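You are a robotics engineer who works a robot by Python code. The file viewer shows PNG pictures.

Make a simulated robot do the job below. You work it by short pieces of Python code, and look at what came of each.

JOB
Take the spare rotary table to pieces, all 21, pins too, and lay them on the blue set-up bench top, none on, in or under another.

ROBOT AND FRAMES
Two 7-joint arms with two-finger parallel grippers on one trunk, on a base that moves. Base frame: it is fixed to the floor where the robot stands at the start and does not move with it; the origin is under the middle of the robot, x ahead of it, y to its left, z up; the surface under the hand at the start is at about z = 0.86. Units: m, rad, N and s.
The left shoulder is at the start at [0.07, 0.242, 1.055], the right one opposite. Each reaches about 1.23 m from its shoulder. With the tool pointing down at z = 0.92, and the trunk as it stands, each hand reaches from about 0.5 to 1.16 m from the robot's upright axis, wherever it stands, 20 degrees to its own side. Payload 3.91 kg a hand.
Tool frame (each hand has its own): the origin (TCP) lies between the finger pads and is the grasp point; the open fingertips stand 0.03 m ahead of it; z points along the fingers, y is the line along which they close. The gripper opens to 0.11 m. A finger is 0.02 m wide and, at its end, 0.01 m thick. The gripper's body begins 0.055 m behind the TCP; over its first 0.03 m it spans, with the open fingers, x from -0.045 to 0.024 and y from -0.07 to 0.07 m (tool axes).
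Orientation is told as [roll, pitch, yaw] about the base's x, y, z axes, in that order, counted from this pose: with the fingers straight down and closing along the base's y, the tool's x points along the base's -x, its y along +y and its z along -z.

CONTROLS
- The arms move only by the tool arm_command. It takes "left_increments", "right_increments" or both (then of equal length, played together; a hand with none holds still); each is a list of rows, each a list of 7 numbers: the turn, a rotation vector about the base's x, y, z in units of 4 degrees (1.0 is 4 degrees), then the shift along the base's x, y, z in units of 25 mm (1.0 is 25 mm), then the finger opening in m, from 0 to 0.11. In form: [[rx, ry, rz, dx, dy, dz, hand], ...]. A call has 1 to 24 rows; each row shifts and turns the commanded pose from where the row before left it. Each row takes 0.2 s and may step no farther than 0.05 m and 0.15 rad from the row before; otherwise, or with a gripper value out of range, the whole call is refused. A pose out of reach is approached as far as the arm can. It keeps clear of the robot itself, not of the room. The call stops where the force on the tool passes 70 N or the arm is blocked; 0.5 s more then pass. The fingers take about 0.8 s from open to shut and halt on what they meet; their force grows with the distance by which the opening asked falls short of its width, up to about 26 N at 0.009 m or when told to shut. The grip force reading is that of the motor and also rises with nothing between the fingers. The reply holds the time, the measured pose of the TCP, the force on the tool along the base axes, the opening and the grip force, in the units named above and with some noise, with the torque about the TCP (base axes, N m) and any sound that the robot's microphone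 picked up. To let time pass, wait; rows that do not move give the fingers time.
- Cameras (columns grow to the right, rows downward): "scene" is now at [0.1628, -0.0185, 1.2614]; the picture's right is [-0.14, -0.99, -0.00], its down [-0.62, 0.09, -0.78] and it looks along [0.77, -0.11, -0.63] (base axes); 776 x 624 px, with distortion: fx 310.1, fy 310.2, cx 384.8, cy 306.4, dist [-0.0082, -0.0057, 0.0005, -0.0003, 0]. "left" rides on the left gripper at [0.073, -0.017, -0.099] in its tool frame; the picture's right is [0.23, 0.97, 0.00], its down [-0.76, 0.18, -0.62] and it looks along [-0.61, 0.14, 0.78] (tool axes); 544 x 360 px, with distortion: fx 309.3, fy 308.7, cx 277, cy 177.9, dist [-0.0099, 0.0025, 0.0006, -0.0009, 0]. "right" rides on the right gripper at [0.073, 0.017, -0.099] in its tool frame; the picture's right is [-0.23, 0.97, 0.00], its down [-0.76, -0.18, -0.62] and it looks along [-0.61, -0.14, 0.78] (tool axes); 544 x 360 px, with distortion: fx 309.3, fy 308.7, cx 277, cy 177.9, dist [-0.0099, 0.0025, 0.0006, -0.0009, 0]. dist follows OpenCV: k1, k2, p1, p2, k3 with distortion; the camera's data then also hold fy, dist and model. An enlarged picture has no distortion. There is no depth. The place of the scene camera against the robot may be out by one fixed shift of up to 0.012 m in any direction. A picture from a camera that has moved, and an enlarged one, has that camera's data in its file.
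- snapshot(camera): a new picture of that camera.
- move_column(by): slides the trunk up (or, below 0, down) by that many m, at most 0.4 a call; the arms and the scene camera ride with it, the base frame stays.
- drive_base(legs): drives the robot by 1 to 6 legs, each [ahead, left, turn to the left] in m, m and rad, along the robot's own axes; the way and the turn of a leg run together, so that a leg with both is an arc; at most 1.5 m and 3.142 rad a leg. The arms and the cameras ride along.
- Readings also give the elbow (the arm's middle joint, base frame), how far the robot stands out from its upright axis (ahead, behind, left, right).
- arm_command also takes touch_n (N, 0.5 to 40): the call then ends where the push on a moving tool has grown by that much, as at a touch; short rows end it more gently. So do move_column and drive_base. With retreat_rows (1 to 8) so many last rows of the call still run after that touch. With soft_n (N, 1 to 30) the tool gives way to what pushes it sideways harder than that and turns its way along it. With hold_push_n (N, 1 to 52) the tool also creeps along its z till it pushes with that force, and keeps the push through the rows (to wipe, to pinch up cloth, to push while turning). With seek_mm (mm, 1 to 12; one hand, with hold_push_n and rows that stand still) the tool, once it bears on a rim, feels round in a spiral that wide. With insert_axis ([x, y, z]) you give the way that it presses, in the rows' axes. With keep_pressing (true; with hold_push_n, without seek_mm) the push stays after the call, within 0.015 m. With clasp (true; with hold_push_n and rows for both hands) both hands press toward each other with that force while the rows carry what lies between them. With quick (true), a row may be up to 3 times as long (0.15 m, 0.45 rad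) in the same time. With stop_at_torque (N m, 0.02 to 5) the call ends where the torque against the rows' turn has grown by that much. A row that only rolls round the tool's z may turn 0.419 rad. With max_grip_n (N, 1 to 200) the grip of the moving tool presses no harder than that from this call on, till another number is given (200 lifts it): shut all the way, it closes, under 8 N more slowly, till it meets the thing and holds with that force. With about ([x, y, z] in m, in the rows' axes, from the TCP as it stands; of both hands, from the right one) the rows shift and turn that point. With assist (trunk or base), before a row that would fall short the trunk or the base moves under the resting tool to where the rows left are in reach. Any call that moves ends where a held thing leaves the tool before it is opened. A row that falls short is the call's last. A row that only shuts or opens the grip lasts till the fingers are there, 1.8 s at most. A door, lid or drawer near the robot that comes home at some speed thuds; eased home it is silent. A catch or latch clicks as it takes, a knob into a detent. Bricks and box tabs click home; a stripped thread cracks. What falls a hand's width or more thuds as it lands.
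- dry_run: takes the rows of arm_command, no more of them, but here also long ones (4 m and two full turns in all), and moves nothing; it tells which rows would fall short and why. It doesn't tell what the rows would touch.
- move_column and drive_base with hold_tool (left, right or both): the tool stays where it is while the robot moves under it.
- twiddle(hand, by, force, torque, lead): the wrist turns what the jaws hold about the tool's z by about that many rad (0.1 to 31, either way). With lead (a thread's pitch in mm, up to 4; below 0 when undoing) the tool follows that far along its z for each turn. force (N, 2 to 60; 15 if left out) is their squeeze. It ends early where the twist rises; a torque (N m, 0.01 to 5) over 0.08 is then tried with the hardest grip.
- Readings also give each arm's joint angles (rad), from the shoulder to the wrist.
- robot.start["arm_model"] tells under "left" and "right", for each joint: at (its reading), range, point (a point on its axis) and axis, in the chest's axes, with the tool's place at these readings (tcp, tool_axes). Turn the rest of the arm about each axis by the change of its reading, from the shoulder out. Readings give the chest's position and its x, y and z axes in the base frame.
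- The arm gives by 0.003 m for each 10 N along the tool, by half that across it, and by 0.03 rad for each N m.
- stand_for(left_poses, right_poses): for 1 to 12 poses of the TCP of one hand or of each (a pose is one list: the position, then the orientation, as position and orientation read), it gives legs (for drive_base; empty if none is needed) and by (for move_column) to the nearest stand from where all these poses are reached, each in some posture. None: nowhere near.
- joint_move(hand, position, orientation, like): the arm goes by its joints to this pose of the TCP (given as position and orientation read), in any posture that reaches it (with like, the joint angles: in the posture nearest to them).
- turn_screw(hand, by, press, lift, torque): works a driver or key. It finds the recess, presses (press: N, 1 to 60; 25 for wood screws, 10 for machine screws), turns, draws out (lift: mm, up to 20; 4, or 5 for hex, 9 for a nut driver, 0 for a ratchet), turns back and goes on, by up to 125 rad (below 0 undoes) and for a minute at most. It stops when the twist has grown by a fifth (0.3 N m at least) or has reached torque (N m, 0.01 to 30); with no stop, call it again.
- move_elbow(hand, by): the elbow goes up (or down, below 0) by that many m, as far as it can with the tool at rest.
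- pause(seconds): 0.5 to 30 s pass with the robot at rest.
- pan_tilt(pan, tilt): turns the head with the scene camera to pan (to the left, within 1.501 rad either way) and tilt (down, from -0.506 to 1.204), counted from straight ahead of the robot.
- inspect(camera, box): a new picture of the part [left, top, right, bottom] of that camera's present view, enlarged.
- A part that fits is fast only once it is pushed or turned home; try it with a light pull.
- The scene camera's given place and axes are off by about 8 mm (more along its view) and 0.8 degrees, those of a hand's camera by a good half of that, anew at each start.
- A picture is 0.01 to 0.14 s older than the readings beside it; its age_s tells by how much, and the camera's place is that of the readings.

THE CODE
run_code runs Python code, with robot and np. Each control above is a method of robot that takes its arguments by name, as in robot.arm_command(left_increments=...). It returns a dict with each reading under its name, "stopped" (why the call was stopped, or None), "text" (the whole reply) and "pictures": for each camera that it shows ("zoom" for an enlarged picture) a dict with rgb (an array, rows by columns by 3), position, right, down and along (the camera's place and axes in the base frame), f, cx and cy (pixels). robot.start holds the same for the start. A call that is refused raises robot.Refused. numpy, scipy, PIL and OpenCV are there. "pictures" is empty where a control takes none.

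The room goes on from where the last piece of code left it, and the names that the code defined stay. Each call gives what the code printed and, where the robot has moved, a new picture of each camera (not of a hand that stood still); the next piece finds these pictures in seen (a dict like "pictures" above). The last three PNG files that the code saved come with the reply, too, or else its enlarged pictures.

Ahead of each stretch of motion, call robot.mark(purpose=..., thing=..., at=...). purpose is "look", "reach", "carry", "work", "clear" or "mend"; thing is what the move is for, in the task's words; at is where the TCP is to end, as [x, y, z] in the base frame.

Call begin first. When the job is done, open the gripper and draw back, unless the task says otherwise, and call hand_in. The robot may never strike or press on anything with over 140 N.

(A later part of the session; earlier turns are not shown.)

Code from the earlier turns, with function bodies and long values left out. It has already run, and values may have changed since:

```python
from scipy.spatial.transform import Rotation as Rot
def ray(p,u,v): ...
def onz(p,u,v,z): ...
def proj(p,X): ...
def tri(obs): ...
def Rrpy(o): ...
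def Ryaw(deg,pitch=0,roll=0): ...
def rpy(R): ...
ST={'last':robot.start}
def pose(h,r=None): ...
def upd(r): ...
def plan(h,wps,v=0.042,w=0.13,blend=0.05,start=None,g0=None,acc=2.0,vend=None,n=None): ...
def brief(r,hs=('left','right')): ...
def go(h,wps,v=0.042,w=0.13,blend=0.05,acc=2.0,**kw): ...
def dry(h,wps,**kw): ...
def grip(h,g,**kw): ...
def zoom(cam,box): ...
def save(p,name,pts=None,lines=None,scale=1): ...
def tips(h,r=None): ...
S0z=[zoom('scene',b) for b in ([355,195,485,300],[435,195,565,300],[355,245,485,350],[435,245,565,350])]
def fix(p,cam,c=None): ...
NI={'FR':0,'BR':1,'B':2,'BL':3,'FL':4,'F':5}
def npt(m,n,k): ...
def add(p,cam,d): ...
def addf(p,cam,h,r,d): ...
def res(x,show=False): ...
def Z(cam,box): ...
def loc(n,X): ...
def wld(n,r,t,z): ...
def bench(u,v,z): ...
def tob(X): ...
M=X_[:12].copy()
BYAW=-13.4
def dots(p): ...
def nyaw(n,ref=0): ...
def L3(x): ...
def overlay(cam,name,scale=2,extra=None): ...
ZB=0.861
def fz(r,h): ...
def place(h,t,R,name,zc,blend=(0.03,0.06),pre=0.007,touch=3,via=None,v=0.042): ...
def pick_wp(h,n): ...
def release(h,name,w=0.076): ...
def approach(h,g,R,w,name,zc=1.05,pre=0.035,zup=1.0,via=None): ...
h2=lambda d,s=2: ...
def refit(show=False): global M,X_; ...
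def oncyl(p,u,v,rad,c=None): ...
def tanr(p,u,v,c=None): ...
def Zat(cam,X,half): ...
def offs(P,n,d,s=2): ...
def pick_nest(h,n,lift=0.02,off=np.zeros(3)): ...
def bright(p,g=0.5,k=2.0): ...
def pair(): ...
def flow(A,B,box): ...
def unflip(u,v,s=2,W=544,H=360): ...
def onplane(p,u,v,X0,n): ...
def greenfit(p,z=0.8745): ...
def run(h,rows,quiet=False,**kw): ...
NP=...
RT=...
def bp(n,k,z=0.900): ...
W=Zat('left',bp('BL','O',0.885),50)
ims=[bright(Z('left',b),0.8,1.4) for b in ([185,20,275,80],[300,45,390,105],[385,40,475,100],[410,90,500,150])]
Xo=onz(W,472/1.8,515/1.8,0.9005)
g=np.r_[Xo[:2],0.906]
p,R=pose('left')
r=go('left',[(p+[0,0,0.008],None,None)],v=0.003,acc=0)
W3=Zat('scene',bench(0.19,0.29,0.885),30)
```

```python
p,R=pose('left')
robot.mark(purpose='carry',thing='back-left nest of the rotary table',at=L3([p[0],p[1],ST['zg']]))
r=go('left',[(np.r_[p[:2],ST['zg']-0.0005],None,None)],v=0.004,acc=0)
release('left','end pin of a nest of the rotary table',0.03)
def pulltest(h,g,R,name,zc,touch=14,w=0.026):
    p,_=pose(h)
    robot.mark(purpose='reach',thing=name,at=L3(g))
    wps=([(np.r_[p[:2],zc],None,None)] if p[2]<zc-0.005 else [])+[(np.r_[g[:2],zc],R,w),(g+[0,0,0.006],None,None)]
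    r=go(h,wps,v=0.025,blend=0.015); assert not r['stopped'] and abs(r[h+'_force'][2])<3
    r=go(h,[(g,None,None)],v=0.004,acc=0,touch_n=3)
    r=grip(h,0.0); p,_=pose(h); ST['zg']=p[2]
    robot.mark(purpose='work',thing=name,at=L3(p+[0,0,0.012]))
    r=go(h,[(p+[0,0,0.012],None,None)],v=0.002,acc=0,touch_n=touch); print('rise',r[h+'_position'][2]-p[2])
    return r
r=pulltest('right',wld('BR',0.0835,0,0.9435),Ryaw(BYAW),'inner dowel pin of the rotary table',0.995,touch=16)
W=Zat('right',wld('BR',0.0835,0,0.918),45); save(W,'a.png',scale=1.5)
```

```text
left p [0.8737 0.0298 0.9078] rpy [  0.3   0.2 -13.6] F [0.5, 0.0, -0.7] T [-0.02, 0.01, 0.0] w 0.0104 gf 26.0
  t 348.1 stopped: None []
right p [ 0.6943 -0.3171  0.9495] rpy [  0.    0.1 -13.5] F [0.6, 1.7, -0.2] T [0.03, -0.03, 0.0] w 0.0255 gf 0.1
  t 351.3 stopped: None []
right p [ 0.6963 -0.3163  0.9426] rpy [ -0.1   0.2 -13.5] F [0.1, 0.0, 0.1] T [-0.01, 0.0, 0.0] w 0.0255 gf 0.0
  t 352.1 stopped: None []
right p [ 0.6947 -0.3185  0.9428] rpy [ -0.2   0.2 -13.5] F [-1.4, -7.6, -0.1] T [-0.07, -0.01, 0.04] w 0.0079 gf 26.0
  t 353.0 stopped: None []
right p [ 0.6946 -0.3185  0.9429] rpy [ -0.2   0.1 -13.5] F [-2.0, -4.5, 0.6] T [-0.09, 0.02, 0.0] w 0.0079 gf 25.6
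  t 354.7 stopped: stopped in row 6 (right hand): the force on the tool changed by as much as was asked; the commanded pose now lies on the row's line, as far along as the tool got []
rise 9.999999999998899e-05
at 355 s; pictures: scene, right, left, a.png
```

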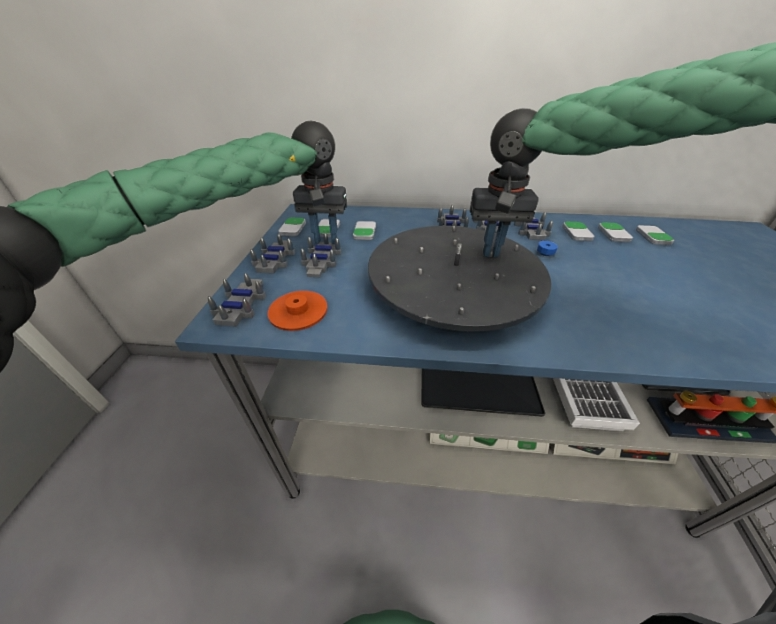

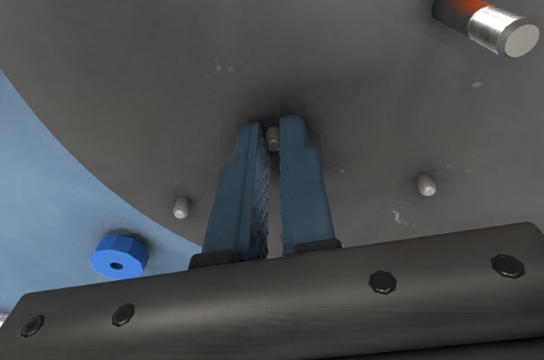

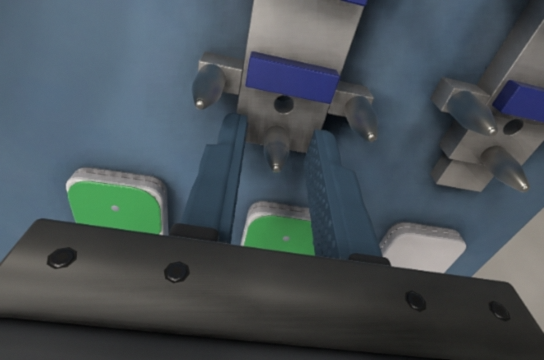

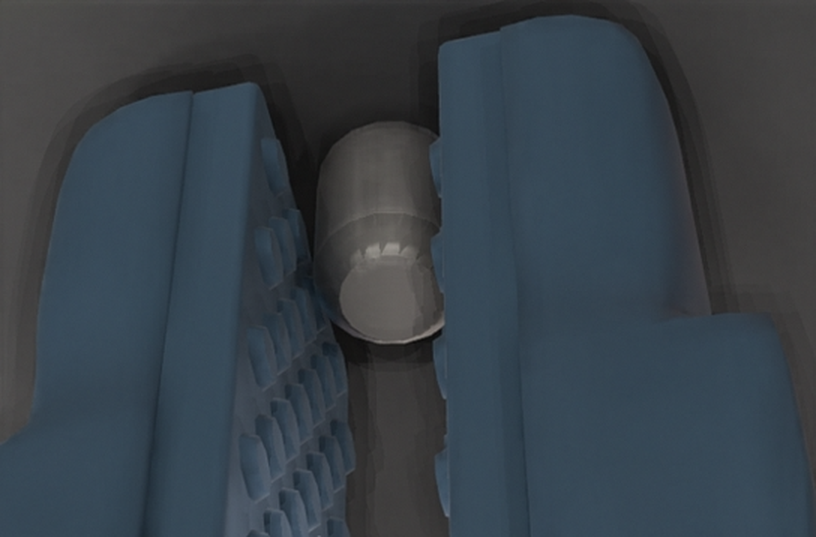

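```python
release('right','inner dowel pin of the rotary table',0.03)
g=bp('F','I',0.906)
approach('left',g,Ryaw(BYAW),0.03,'pin of the front nest of the rotary table',zc=0.975,pre=0.05,zup=0.975)
P=overlay('left','a.png',extra=[bp(n,k) for n in ('F','FL') for k in RT])
ims=[bright(Zat('left',bp('F',k,0.882),45),0.8,1.4) for k in ('si+','si-','I')]
ims.append(bright(Zat('left',bp('FL','O',0.882),45),0.8,1.4))
save(np.vstack([np.hstack(ims[:2]),np.hstack(ims[2:])]),'b.png',scale=1.3)
```

```text
9 every row is in reach
left p [0.7168 0.1885 0.9553] rpy [  0.3   0.2 -13.6] F [0.9, -0.8, 0.2] T [-0.02, 0.02, 0.0] w 0.0303 gf 0.1
  t 358.4 stopped: None []
at 358 s; pictures: scene, right, left, a.png, b.png
```

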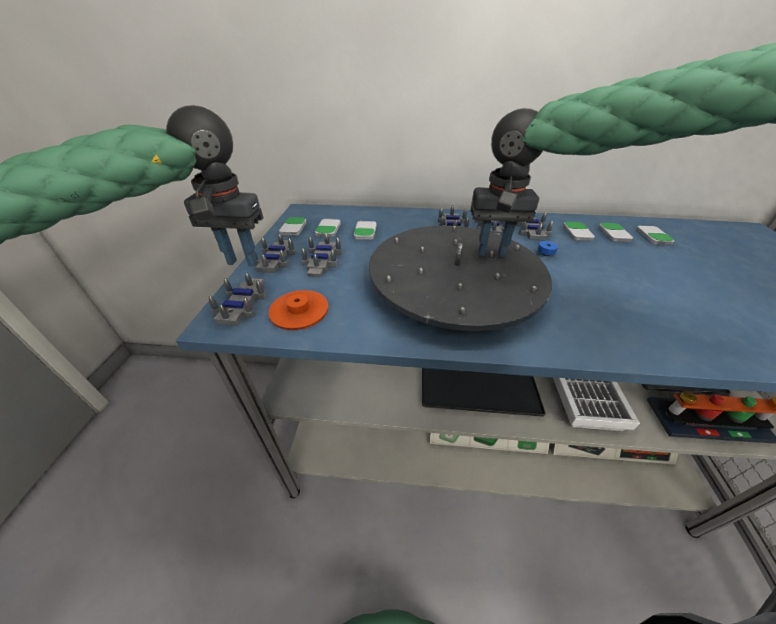

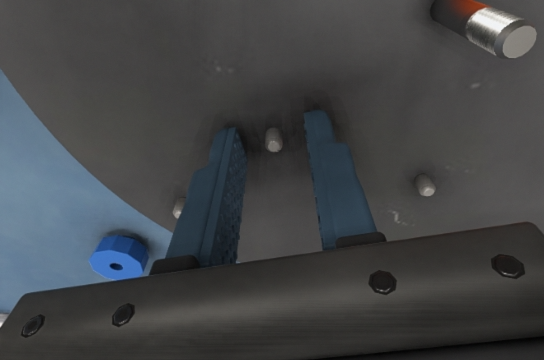

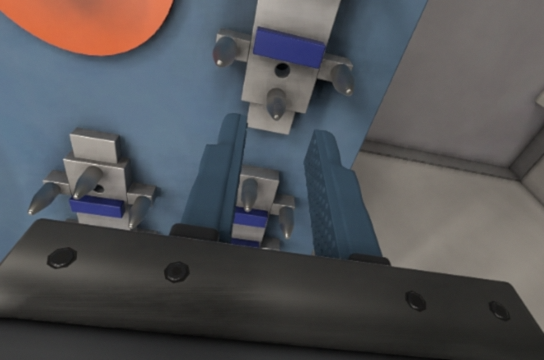

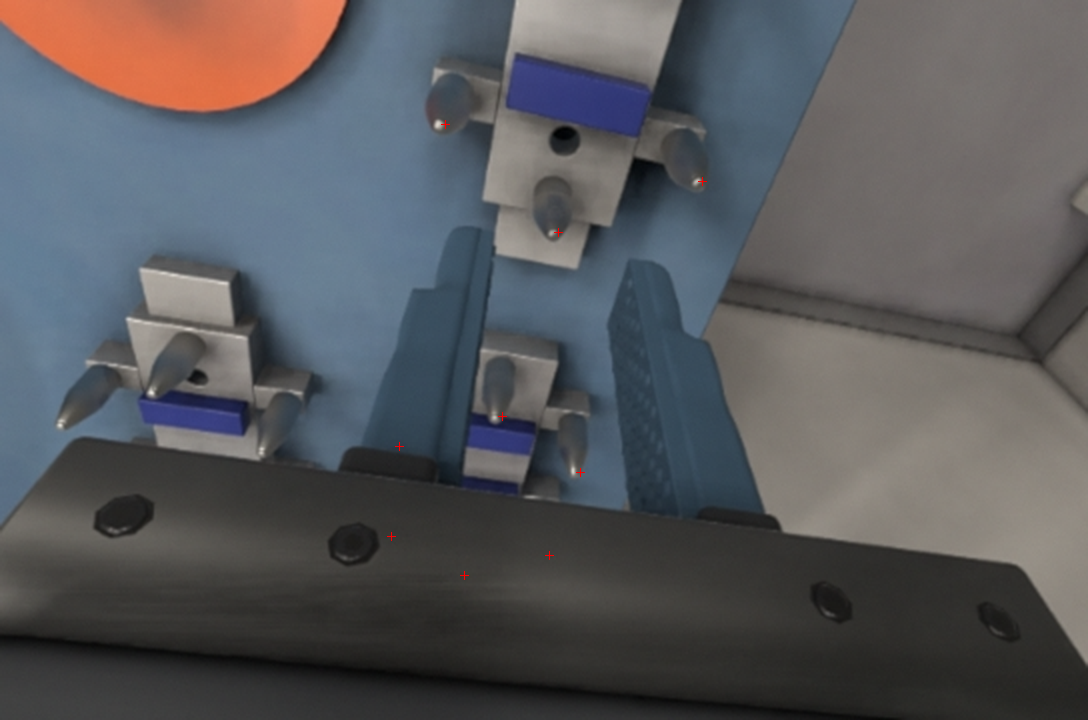

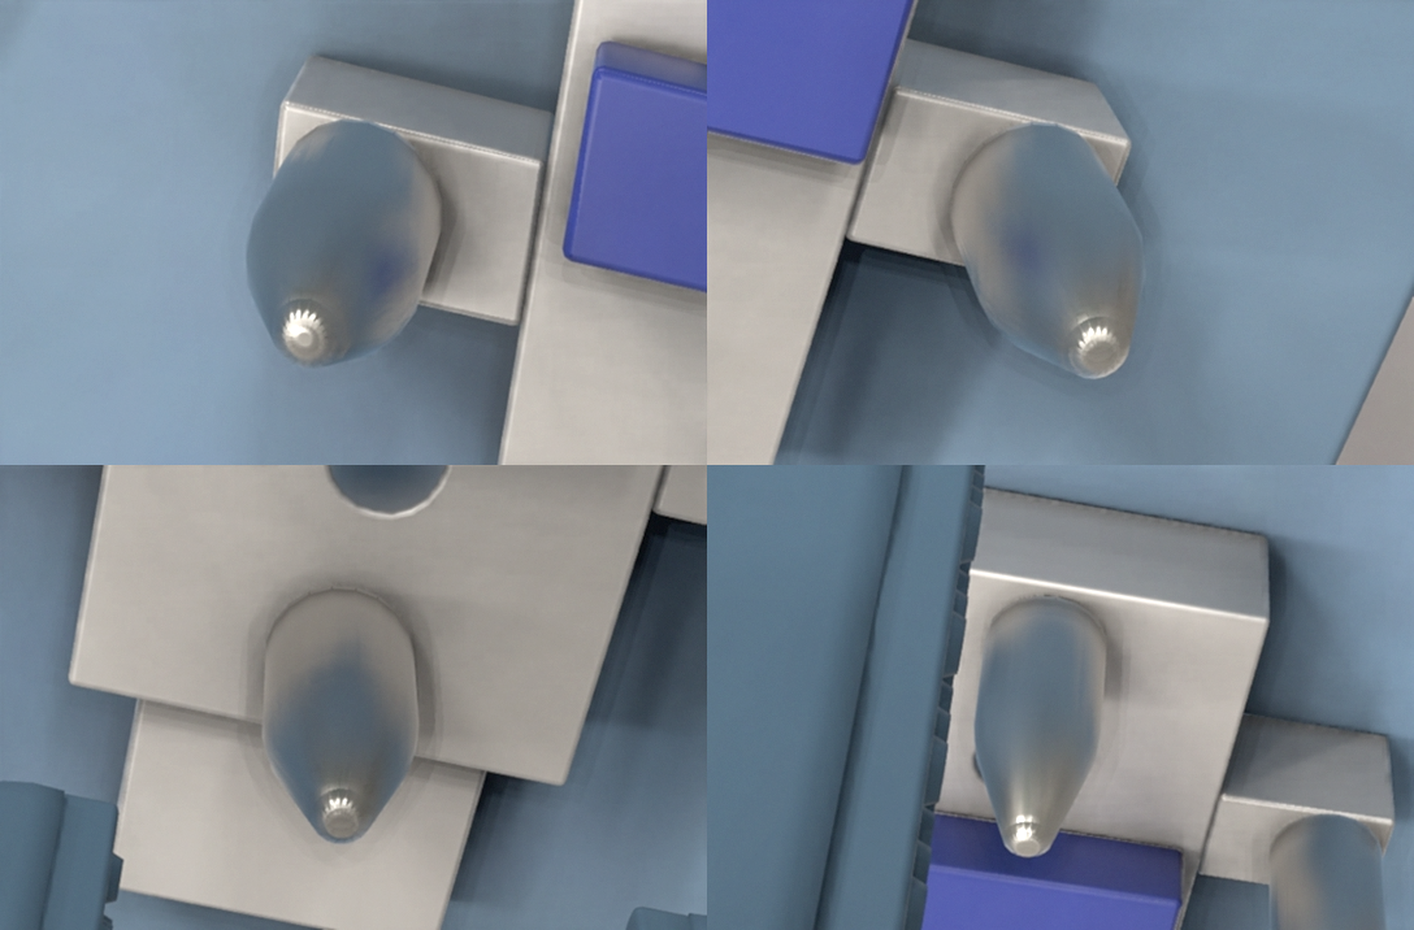

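```python
Xi=onz(P,*h2({'a':(554,234)})['a'],0.9005); print(Xi)
g=np.r_[Xi[:2],0.906]
robot.mark(purpose='reach',thing='pin of the front nest of the rotary table',at=L3(g))
r=go('left',[(g+[0,0,0.025],Ryaw(BYAW),0.03),(g,None,0.028)],v=0.015,blend=0.01)
assert abs(r['left_force'][2])<3
r=grip('left',0.0)
p,R=pose('left'); ST['zg']=p[2]
robot.mark(purpose='work',thing='pin of the front nest of the rotary table',at=L3(p+[0,0,0.008]))
r=go('left',[(p+[0,0,0.008],None,None)],v=0.003,acc=0)
W3=Zat('scene',bench(0.072,0.115,0.885),38); save(W3,'a.png')
```

```text
[0.7191 0.187  0.9005]
left p [0.7212 0.1854 0.9069] rpy [ -0.1   0.  -13.1] F [0.1, 0.4, 0.2] T [-0.01, 0.03, -0.01] w 0.0287 gf 0.0
  t 360.1 stopped: None []
left p [0.7201 0.1869 0.9069] rpy [ -0.4  -0.1 -13.1] F [-0.6, -0.1, 0.7] T [0.06, 0.01, 0.01] w 0.0114 gf 26.2
  t 360.8 stopped: None []
left p [0.7198 0.1865 0.9142] rpy [ -0.4  -0.3 -13.1] F [-0.2, 0.2, -2.9] T [0.0, -0.12, -0.02] w 0.0113 gf 26.0
  t 361.8 stopped: None []
at 362 s; pictures: scene, left, a.png
```

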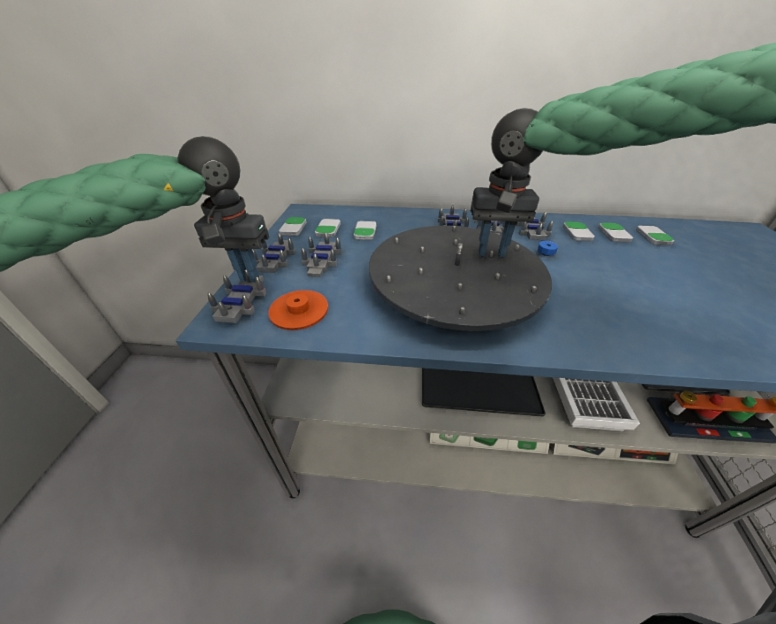

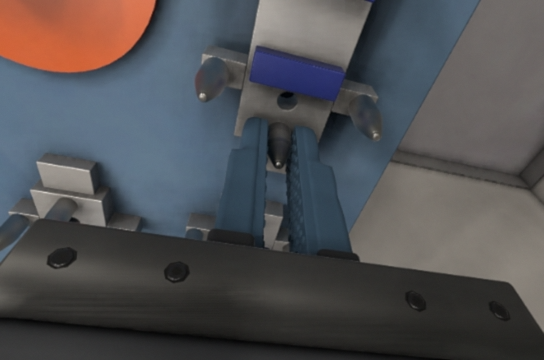

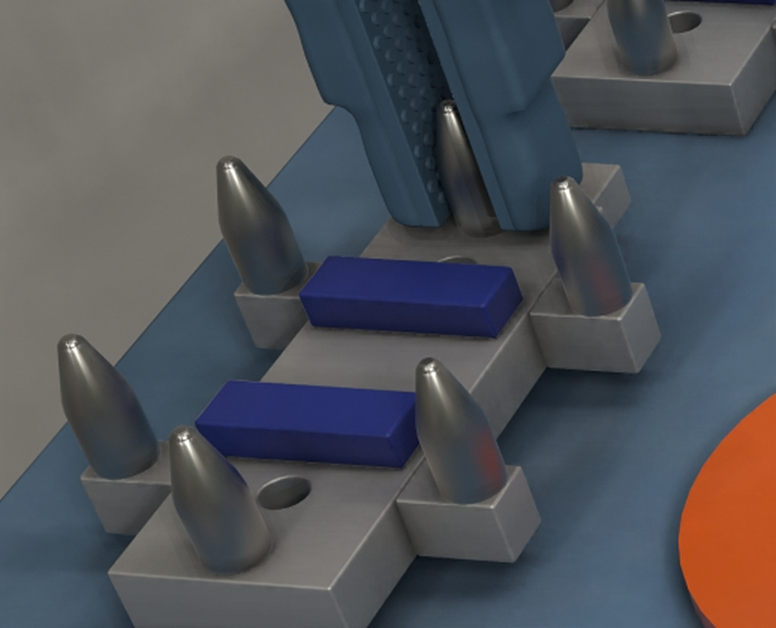

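```python
p,R=pose('left')
robot.mark(purpose='carry',thing='front nest of the rotary table',at=L3([p[0],p[1],ST['zg']]))
r=go('left',[(np.r_[p[:2],ST['zg']-0.0015],None,None)],v=0.004,acc=0)
save(np.hstack([S0z[0]['rgb'],S0z[1]['rgb']]),'a.png'); save(np.hstack([S0z[2]['rgb'],S0z[3]['rgb']]),'b.png')
import os; print(os.getcwd())
```

```text
left p [0.7192 0.1859 0.9074] rpy [ -0.4   0.3 -13. ] F [1.1, 0.5, 0.2] T [0.11, 0.08, 0.02] w 0.0113 gf 25.8
  t 362.7 stopped: None []
/workdir/runs/start0
at 363 s; pictures: scene, left, a.png, b.png
```

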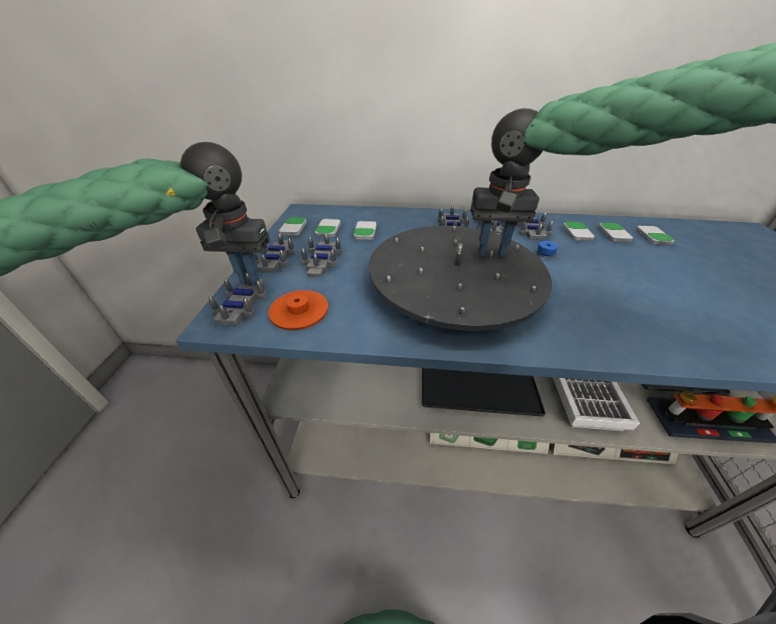

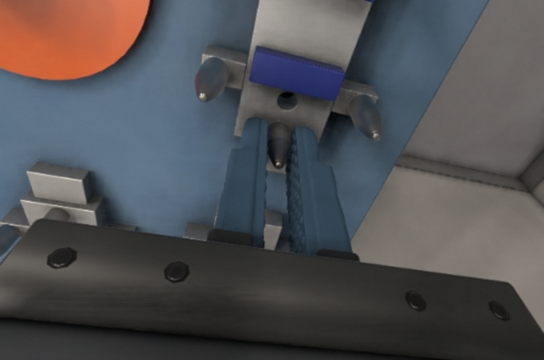

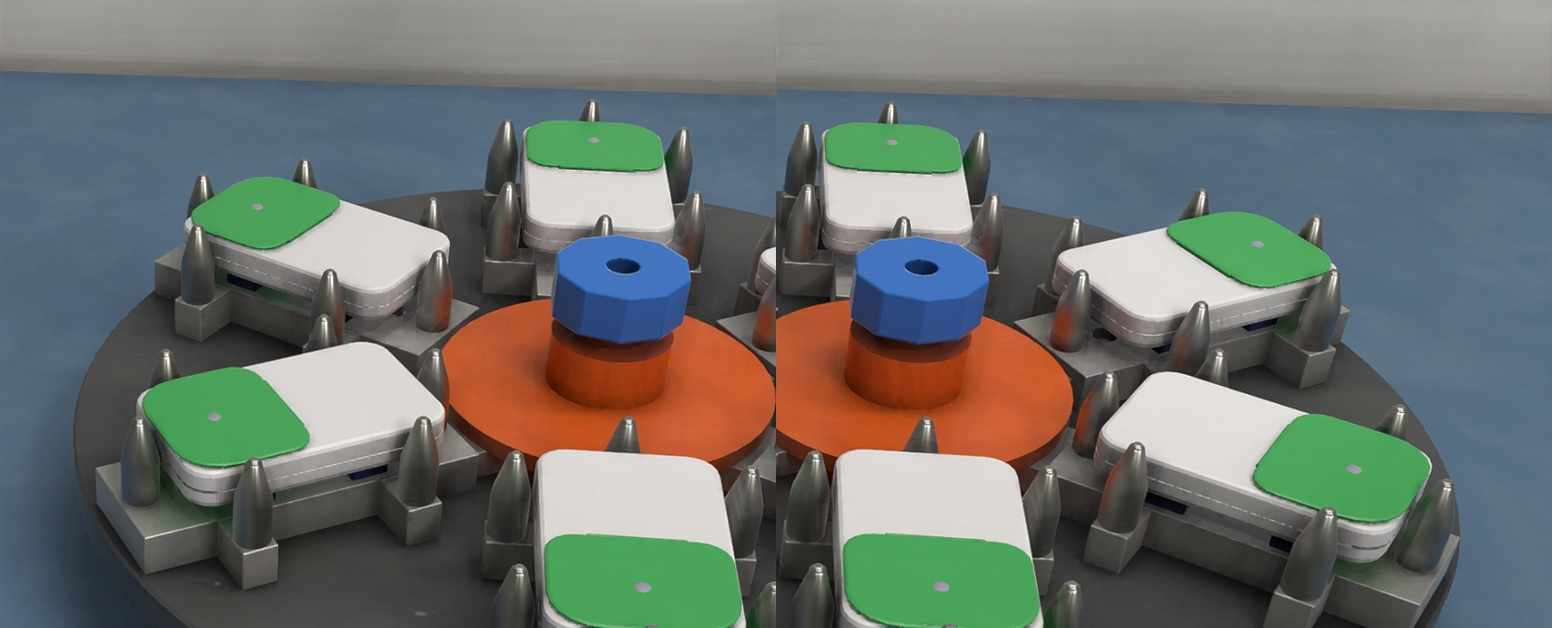

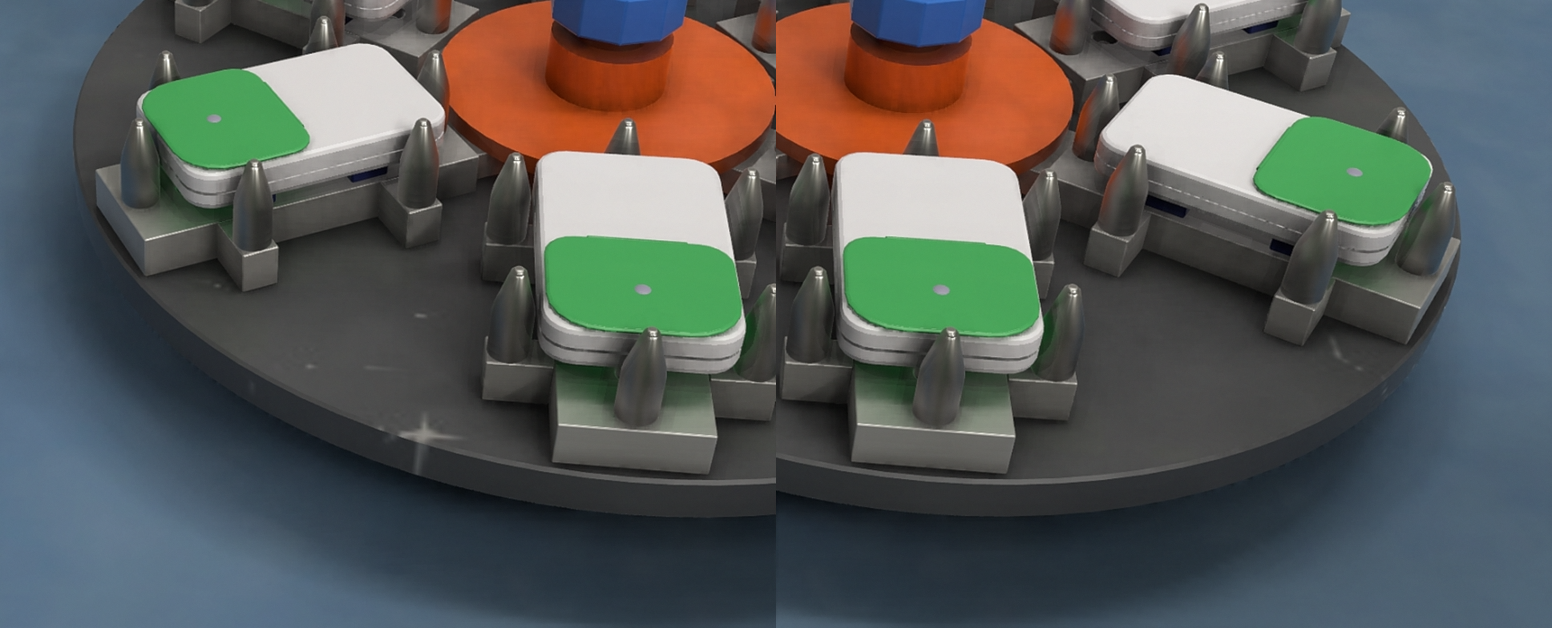

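```python
p,R=pose('left')
NP['F']=(p[:2]+0.0496*np.array([np.cos(np.radians(166.6)),np.sin(np.radians(166.6))]),166.6)
g=np.r_[NP['F'][0],0.894]
release('left','pin of the front nest of the rotary table',0.03)
robot.mark(purpose='reach',thing='front nest of the rotary table',at=L3(g))
r=go('left',[(np.r_[p[:2],0.952],None,0.045),(np.r_[g[:2],0.952],Ryaw(BYAW),0.06),(g,None,None)],v=0.02,blend=0.012)
assert abs(r['left_force'][2])<3 and not r['stopped']
r=grip('left',0.0); assert 0.038<r['left_gripper_width']<0.044
p,R=pose('left'); ST['zg']=p[2]; ST['home']=(p,R)
for t,Rr in (((0.56,0.2,1.12),Ryaw(-25,0,-72)),((0.56,0.2,1.12),Ryaw(-13,0,-72)),((0.58,0.2,1.12),Ryaw(-35,0,-70))):
    d=dry('left',[(p+[0,0,0.1],None,None),(t,Rr,None)],blend=0.05)
```

```text
left p [0.6698 0.1975 0.8953] rpy [ -0.3   0.2 -13.5] F [-0.6, 0.8, 0.2] T [0.02, -0.02, 0.02] w 0.0601 gf 0.1
  t 366.2 stopped: None []
left p [0.6696 0.1971 0.8951] rpy [ -0.3   0.3 -13.5] F [0.6, 0.0, 1.4] T [-0.04, 0.04, 0.08] w 0.0418 gf 26.5
  t 367.2 stopped: None []
15 every row is in reach
14 every row is in reach
15 every row is in reach
at 367 s; pictures: scene, left
```

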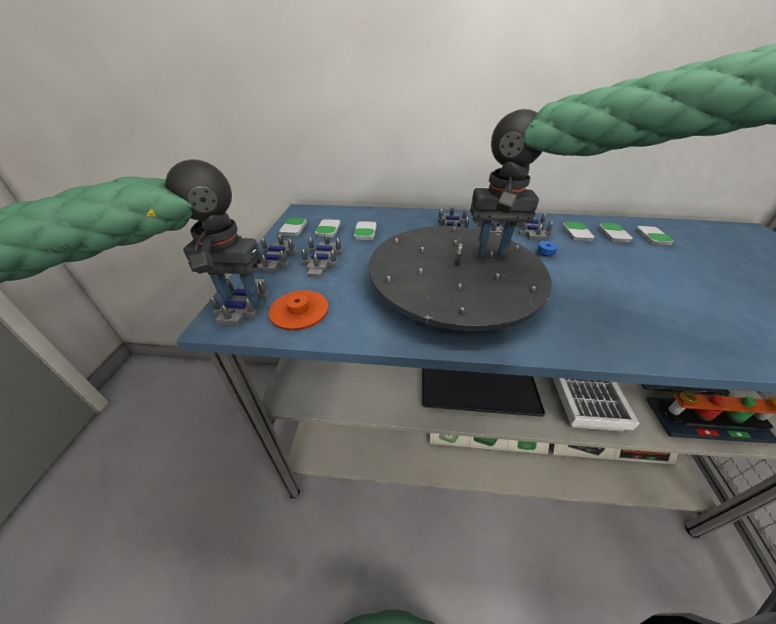

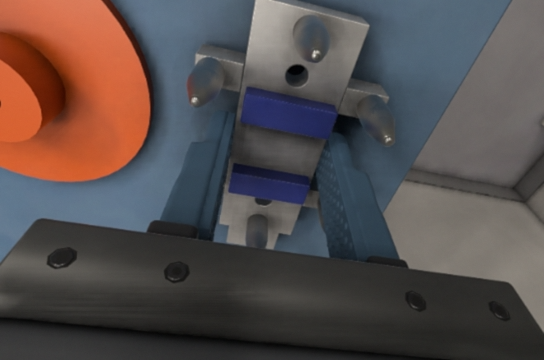

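```python
p,R=pose('left'); t=np.array([0.645,0.16,1.08])
wps=[(p+[0,0,0.09],None,None),(t,Ryaw(-35,0,-70),None)]
d=dry('left',wps,blend=0.04)
if 'every row' in d['text']:
    robot.mark(purpose='look',thing='underside of the front nest of the rotary table',at=L3(t))
    r=go('left',wps,blend=0.04,v=0.035,w=0.12)
    p,R=pose('left'); W=Zat('scene',p+R[:,2]*0.03,55); save(bright(W,0.7,1.4),'a.png',scale=1.5)
```

```text
14 every row is in reach
left p [0.6452 0.1608 1.0787] rpy [-69.6  -0.2 -34.9] F [-0.5, -0.5, -2.3] T [0.05, -0.02, -0.03] w 0.0418 gf 26.1
  t 370.9 stopped: None []
at 371 s; pictures: scene, left, a.png
```

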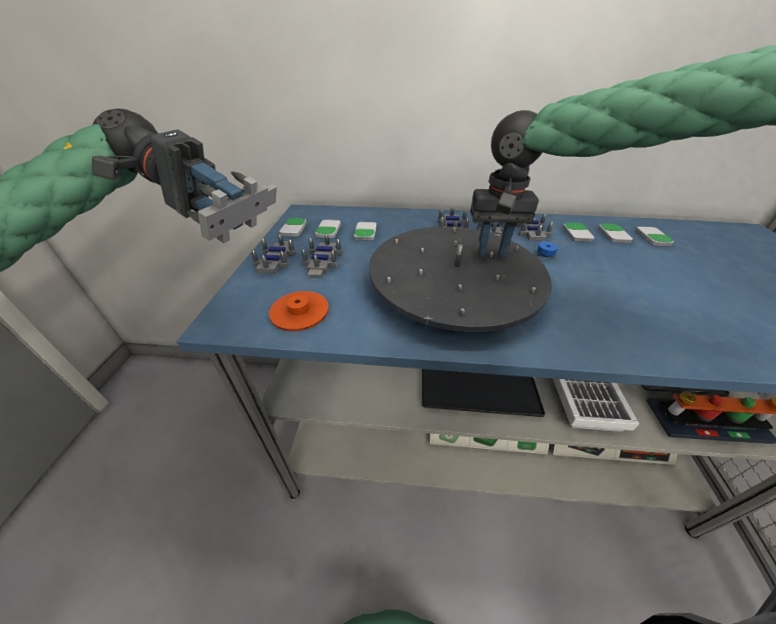

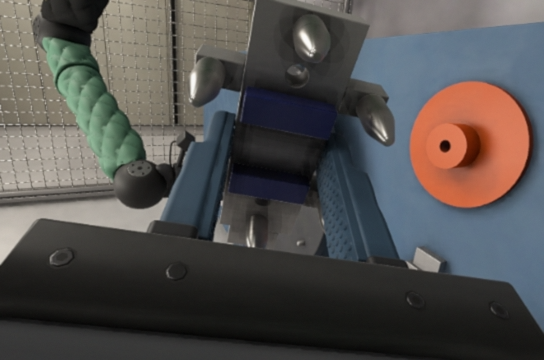

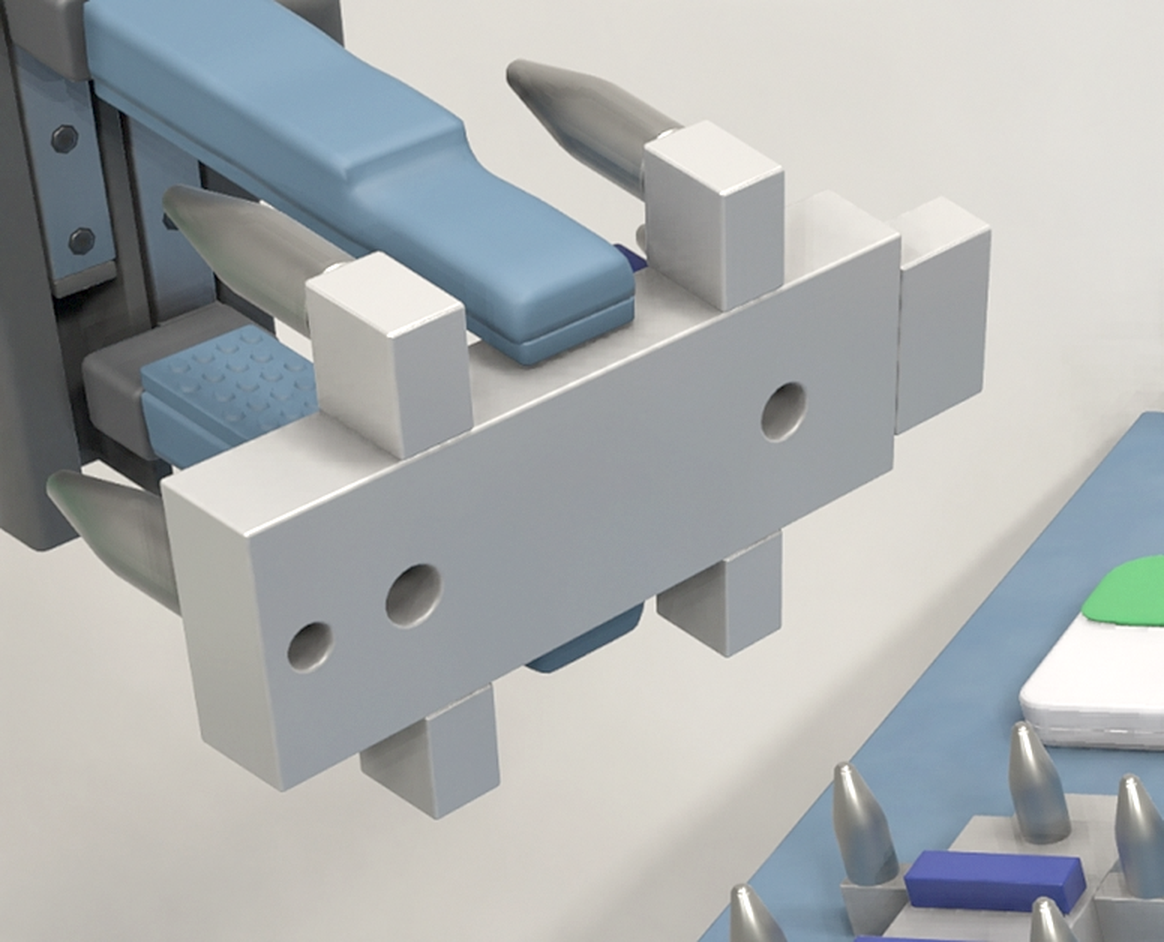

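```python
p,R=pose('left'); W=Zat('scene',p+R[:,2]*0.034+R[:,0]*0.047,16); save(bright(W,0.7,1.4),'a.png')
W=Z('left',[265,0,365,100]); save(bright(W,0.7,1.4),'b.png',scale=1.8)
```

```text
at 371 s; pictures: a.png, b.png
```

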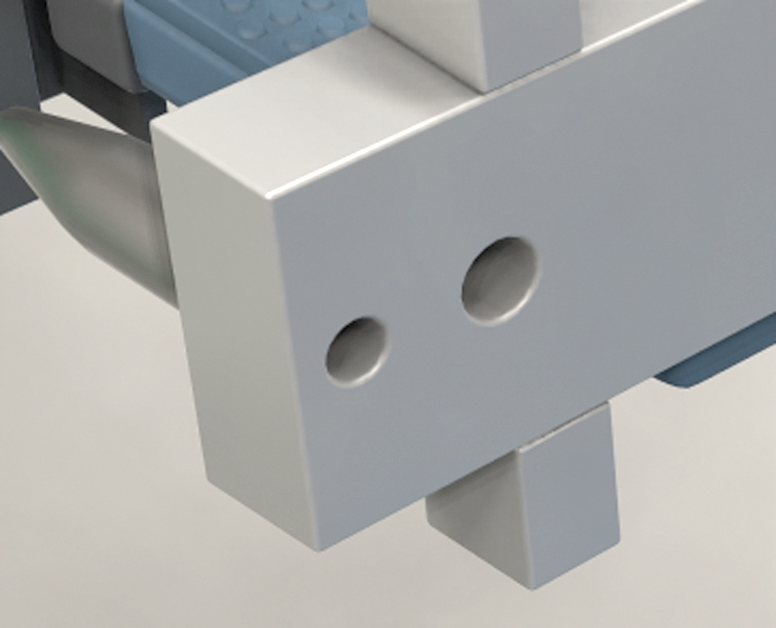

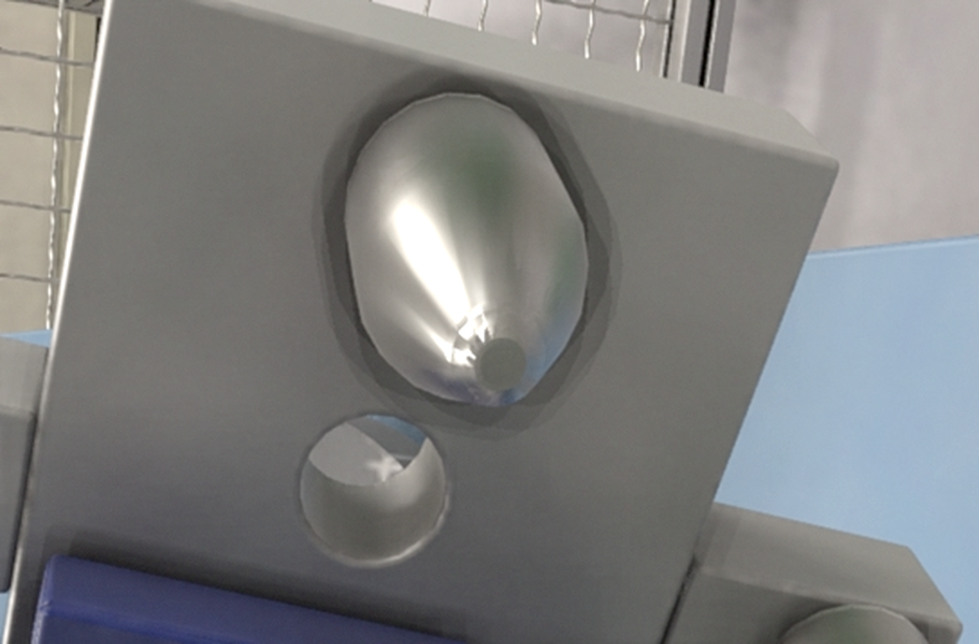

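```python
from scipy.spatial import cKDTree
import itertools
def boxpts(lo,hi,s=0.004):
    ax=[np.linspace(a,b,max(2,int(np.ceil((b-a)/s))+1)) for a,b in zip(lo,hi)]
    G=np.stack(np.meshgrid(*ax,indexing='ij'),-1); m=np.ones(G.shape[:3],bool); m[1:-1,1:-1,1:-1]=False
    return G[m]
def cylpts(c,r,z0,z1,s=0.004,r1=None):
    out=[]
    for f in np.linspace(0,1,max(2,int(abs(z1-z0)/s)+1)):
        rr=r if r1 is None else r+(r1-r)*f
        a=np.linspace(0,2*np.pi,max(6,int(2*np.pi*rr/s)),endpoint=False); out.append(np.c_[c[0]+rr*np.cos(a),c[1]+rr*np.sin(a),np.full(len(a),z0+(z1-z0)*f)])
    return np.vstack(out)
def handboxes(h,w):
    B=[]
    for s in (-1,1):
        for (x,t,z0,z1) in ((0.01,0.0095,0.012,0.03),(0.012,0.015,-0.045,0.012),(0.016,0.018,-0.057,-0.044)):
            ys=sorted([s*w/2,s*(w/2+t)]); B.append(((-x,ys[0],z0),(x,ys[1],z1),np.eye(3),np.zeros(3)))
    B.append(((-0.045,-0.06,-0.125),(0.024,0.06,-0.055),np.eye(3),np.zeros(3)))
    sg=1 if h=='right' else -1
    A=np.array([[-0.226*sg,0.974,0],[-0.762,-0.177*sg,-0.623],[-0.607,-0.14*sg,0.782]]).T
    B.append(((-0.022,-0.022,-0.03),(0.022,0.022,0.003),A,np.array([0.073,0.017*sg,-0.099])))
    B.append(((0.03,-0.015+0.012*sg,-0.165),(0.095,0.015+0.012*sg,-0.12),np.eye(3),np.zeros(3)))
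    return B
_HC={}
def handpts(h,w):
    k=(h,round(w,3))
    if k not in _HC:
        B=handboxes(h,w); F=np.vstack([boxpts(lo,hi,0.0025)@A.T+o for lo,hi,A,o in B[:6]]); O=[boxpts(lo,hi,0.006)@A.T+o for lo,hi,A,o in B[6:]]
        O.append(cylpts((0,0),0.04,-0.125,-0.17,0.008)); u=np.random.RandomState(0).randn(700,3); O.append(u/np.linalg.norm(u,axis=1)[:,None]*0.052+[0,0,-0.195])
        _HC[k]=(F,np.vstack(O))
    return _HC[k]
def wires(h,r=None):
    p,R=pose(h,r); L=[]
    for lo,hi,A,o in handboxes(h,(r or ST['last'])[h+'_gripper_width']):
        C=np.array(list(itertools.product(*zip(lo,hi))))@A.T+o
        for i in range(8):
            for b in (1,2,4):
                if not i&b: L.append(C[[i,i|b]]@R.T+p)
    a=np.linspace(0,6.283,25)
    for z in (-0.125,-0.17): L.append(np.c_[0.04*np.cos(a),0.04*np.sin(a),np.full(25,z)]@R.T+p)
    for ax in (0,1): 
        Q=np.zeros((25,3)); Q[:,ax]=0.052*np.cos(a); Q[:,2]=-0.195+0.052*np.sin(a); L.append(Q@R.T+p)
    return L
save(Z('scene',[70,90,290,268]),'a.png',lines=wires('left'),scale=1.3); save(Z('scene',[410,100,610,270]),'b.png',lines=wires('right'),scale=1.3)
```

```text
at 371 s; pictures: a.png, b.png
```

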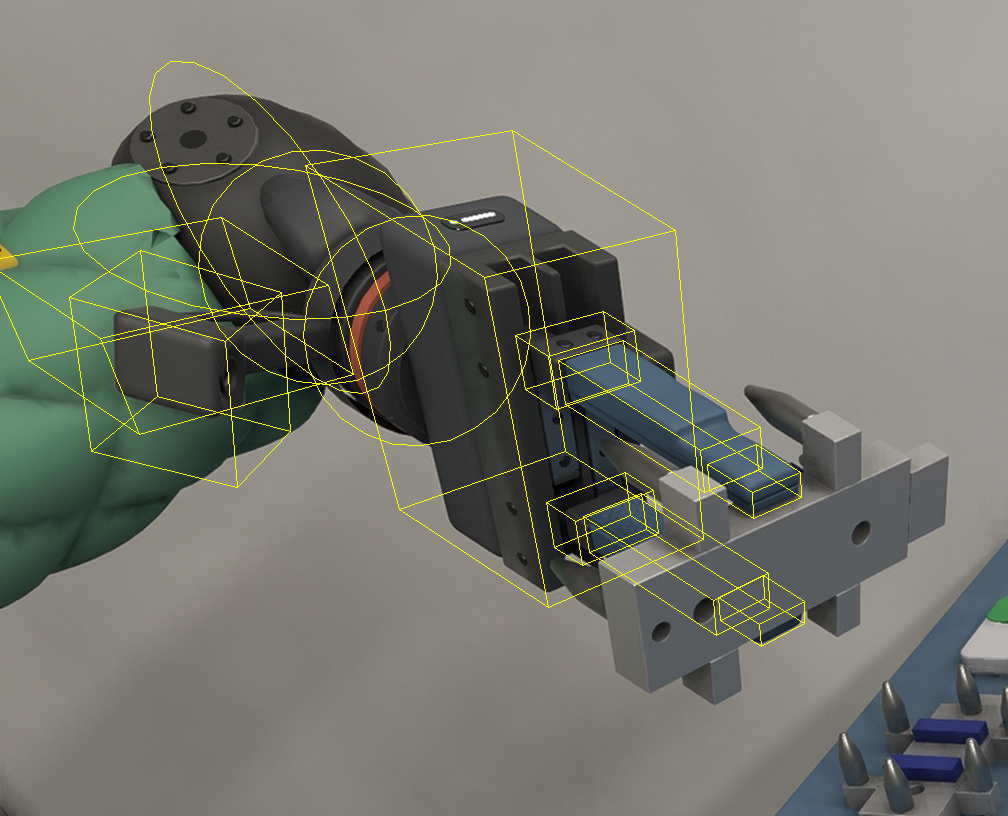

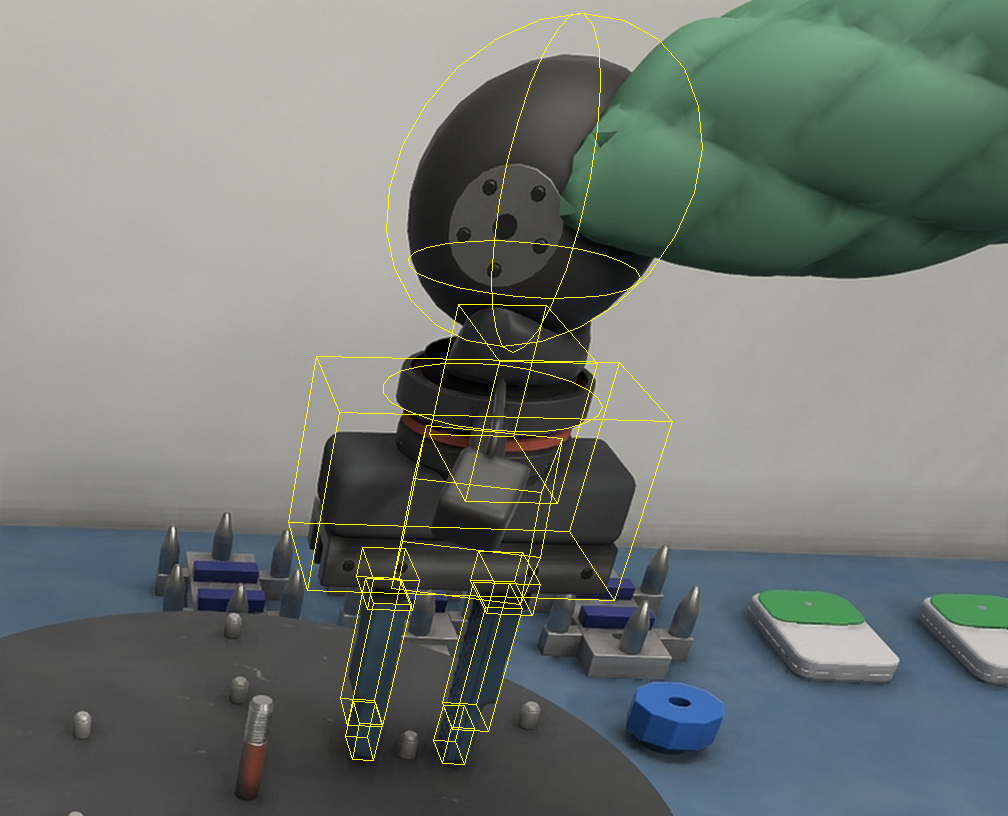

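```python
NP['BL']=(NP['BL'][0]+[0.0041,-0.0015],-13.3)
def nestpts(n,pin=True):
    c,a=NP[n]; L=[boxpts((0.057,-0.021,0),(0.176,0.021,0.013),0.003),boxpts((0.037,-0.014,0),(0.057,0.014,0.01),0.003),boxpts((0.093,-0.02,0.013),(0.104,0.02,0.02),0.003),boxpts((0.132,-0.02,0.013),(0.143,0.02,0.02),0.003)]
    for r_ in (0.0903,0.146): L.append(boxpts((r_-0.006,-0.04,0),(r_+0.006,0.04,0.013),0.003))
    for k,q in RT.items():
        if k!='O' or pin: L+= [cylpts(q,0.006,0.013,0.027,0.002),cylpts(q,0.006,0.027,0.04,0.002,0.002)]
    Q=np.vstack(L)-[0.117,0,0]; return Q@Rot.from_euler('z',a,degrees=True).as_matrix().T+np.r_[c,ZB]
def dialpts():
    L=[cylpts(M[:2],0.181,0.899,0.912)]+[cylpts(M[:2],r_,0.912,0.912,0.006) for r_ in np.arange(0.01,0.18,0.006)]+[cylpts(M[:2],0.005,0.912,0.956)]
    L+=[cylpts(wld(n,r_,0,0)[:2],0.004,0.912,0.922) for n in NI for r_ in (0.0835,0.1523)]
    return np.vstack(L)
def others(n):
    L=[nestpts(m) for m in NP if m!=n]+[dialpts(),cylpts(bench(0.19,0.1,0)[:2],0.02,0.861,0.884),cylpts(bench(0.19,0.1,0)[:2],0.056,0.861,0.869),cylpts(bench(0.73,0.36,0)[:2],0.022,0.861,0.886)]
    Rb=Rot.from_euler('z',BYAW,degrees=True).as_matrix()
    for u,v in ((0.07,0.44),(0.17,0.44),(0.272,0.44),(0.85,0.48),(0.95,0.48),(1.05,0.48)): L.append(boxpts((-0.045,-0.028,0),(0.045,0.028,0.014))@Rb.T+bench(u,v,ZB))
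    return np.vstack(L)
def dmin(A,B): return cKDTree(B).query(A)[0].min()
def holdpose(n,yaw,roll,r_=0.118):
    R=Ryaw(yaw,0,roll); F,_=handpts('left',0.0); Q=F@R.T; low=Q[Q[:,2]<Q[:,2].min()+1e-4].mean(0)
    return bp(n,(r_,0),ZB+0.013)-low,R
def pullpose(n,pitch=-28,X=None):
    R=Ryaw((NP[n][1]+90+90)%180-90 if False else (NP[n][1]+90)%180,pitch); X=bp(n,'O',ZB+0.0178) if X is None else X
    return X-R@np.array([0.004,0,0.03]),R
SH={'left':np.array([0.071,0.242,1.055]),'right':np.array([0.071,-0.242,1.055])}
def check(n,yaw,roll,pitch):
    pa,Ra=holdpose(n,yaw,roll); pb,Rb=pullpose(n,pitch)
    Fa,Oa=[q@Ra.T+pa for q in handpts('left',0.0)]; Fb,Ob=[q@Rb.T+pb for q in handpts('right',0.022)]
    Ot=others(n); N=nestpts(n,False); Nh=N[N[:,2]>ZB+0.021]
    A=np.vstack([Fa,Oa]); B=np.vstack([Fb,Ob])
    print(n,yaw,roll,pitch,'hand-hand %.3f (bodies %.3f) A-env %.3f A-pins %.3f B-env %.3f B-nest %.3f reachA %.3f reachB %.3f'%(dmin(A,B),dmin(Oa,B),dmin(A,Ot),dmin(A,Nh),dmin(B,Ot),dmin(B,Nh),np.linalg.norm(pa-Ra[:,2]*0.19-SH['left']),np.linalg.norm(pb-Rb[:,2]*0.19-SH['right'])))
for n in ('F','FL','BL'):
    for a in ((-13.4,-45,-28),(-13.4,-50,-22)): check(n,*a)
for n in ('B','BR','FR'):
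    for a in ((-13.4,-50,-28),(10,-50,-28),(25,-55,-28)): check(n,*a)
m=robot.start['arm_model']['left']; print(np.linalg.norm(np.array(m['point'][5])-m['tcp']),np.linalg.norm(np.array(m['point'][3])-m['point'][1])+np.linalg.norm(np.array(m['point'][3])-m['point'][5]))
```

```text
F -13.4 -45 -28 hand-hand 0.010 (bodies 0.010) A-env 0.050 A-pins 0.012 B-env 0.051 B-nest 0.010 reachA 0.642 reachB 0.635
F -13.4 -50 -22 hand-hand 0.009 (bodies 0.009) A-env 0.052 A-pins 0.011 B-env 0.053 B-nest 0.013 reachA 0.647 reachB 0.651
FL -13.4 -45 -28 hand-hand 0.010 (bodies 0.010) A-env 0.061 A-pins 0.012 B-env 0.022 B-nest 0.010 reachA 0.804 reachB 0.762
FL -13.4 -50 -22 hand-hand 0.009 (bodies 0.009) A-env 0.063 A-pins 0.011 B-env 0.022 B-nest 0.013 reachA 0.809 reachB 0.776
BL -13.4 -45 -28 hand-hand 0.010 (bodies 0.010) A-env 0.008 A-pins 0.012 B-env 0.032 B-nest 0.010 reachA 0.790 reachB 0.799
BL -13.4 -50 -22 hand-hand 0.009 (bodies 0.009) A-env 0.002 A-pins 0.011 B-env 0.032 B-nest 0.013 reachA 0.793 reachB 0.809
B -13.4 -50 -28 hand-hand 0.013 (bodies 0.018) A-env 0.045 A-pins 0.011 B-env 0.038 B-nest 0.010 reachA 0.997 reachB 0.920
B 10 -50 -28 hand-hand 0.012 (bodies 0.015) A-env 0.039 A-pins 0.001 B-env 0.038 B-nest 0.010 reachA 0.937 reachB 0.920
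B 25 -55 -28 hand-hand 0.012 (bodies 0.022) A-env 0.011 A-pins 0.001 B-env 0.038 B-nest 0.010 reachA 0.897 reachB 0.920
BR -13.4 -50 -28 hand-hand 0.013 (bodies 0.018) A-env 0.001 A-pins 0.011 B-env 0.040 B-nest 0.010 reachA 1.031 reachB 0.931
BR 10 -50 -28 hand-hand 0.012 (bodies 0.015) A-env 0.004 A-pins 0.001 B-env 0.040 B-nest 0.010 reachA 0.973 reachB 0.931
BR 25 -55 -28 hand-hand 0.012 (bodies 0.022) A-env 0.000 A-pins 0.001 B-env 0.040 B-nest 0.010 reachA 0.936 reachB 0.931
FR -13.4 -50 -28 hand-hand 0.013 (bodies 0.018) A-env 0.006 A-pins 0.011 B-env 0.032 B-nest 0.010 reachA 1.055 reachB 0.836
FR 10 -50 -28 hand-hand 0.008 (bodies 0.008) A-env 0.004 A-pins 0.001 B-env 0.032 B-nest 0.010 reachA 1.001 reachB 0.836
FR 25 -55 -28 hand-hand 0.002 (bodies 0.002) A-env 0.001 A-pins 0.001 B-env 0.032 B-nest 0.010 reachA 0.967 reachB 0.836
0.19002631396730296 1.0426318597837114
at 371 s; pictures: none, as the robot has not moved
```

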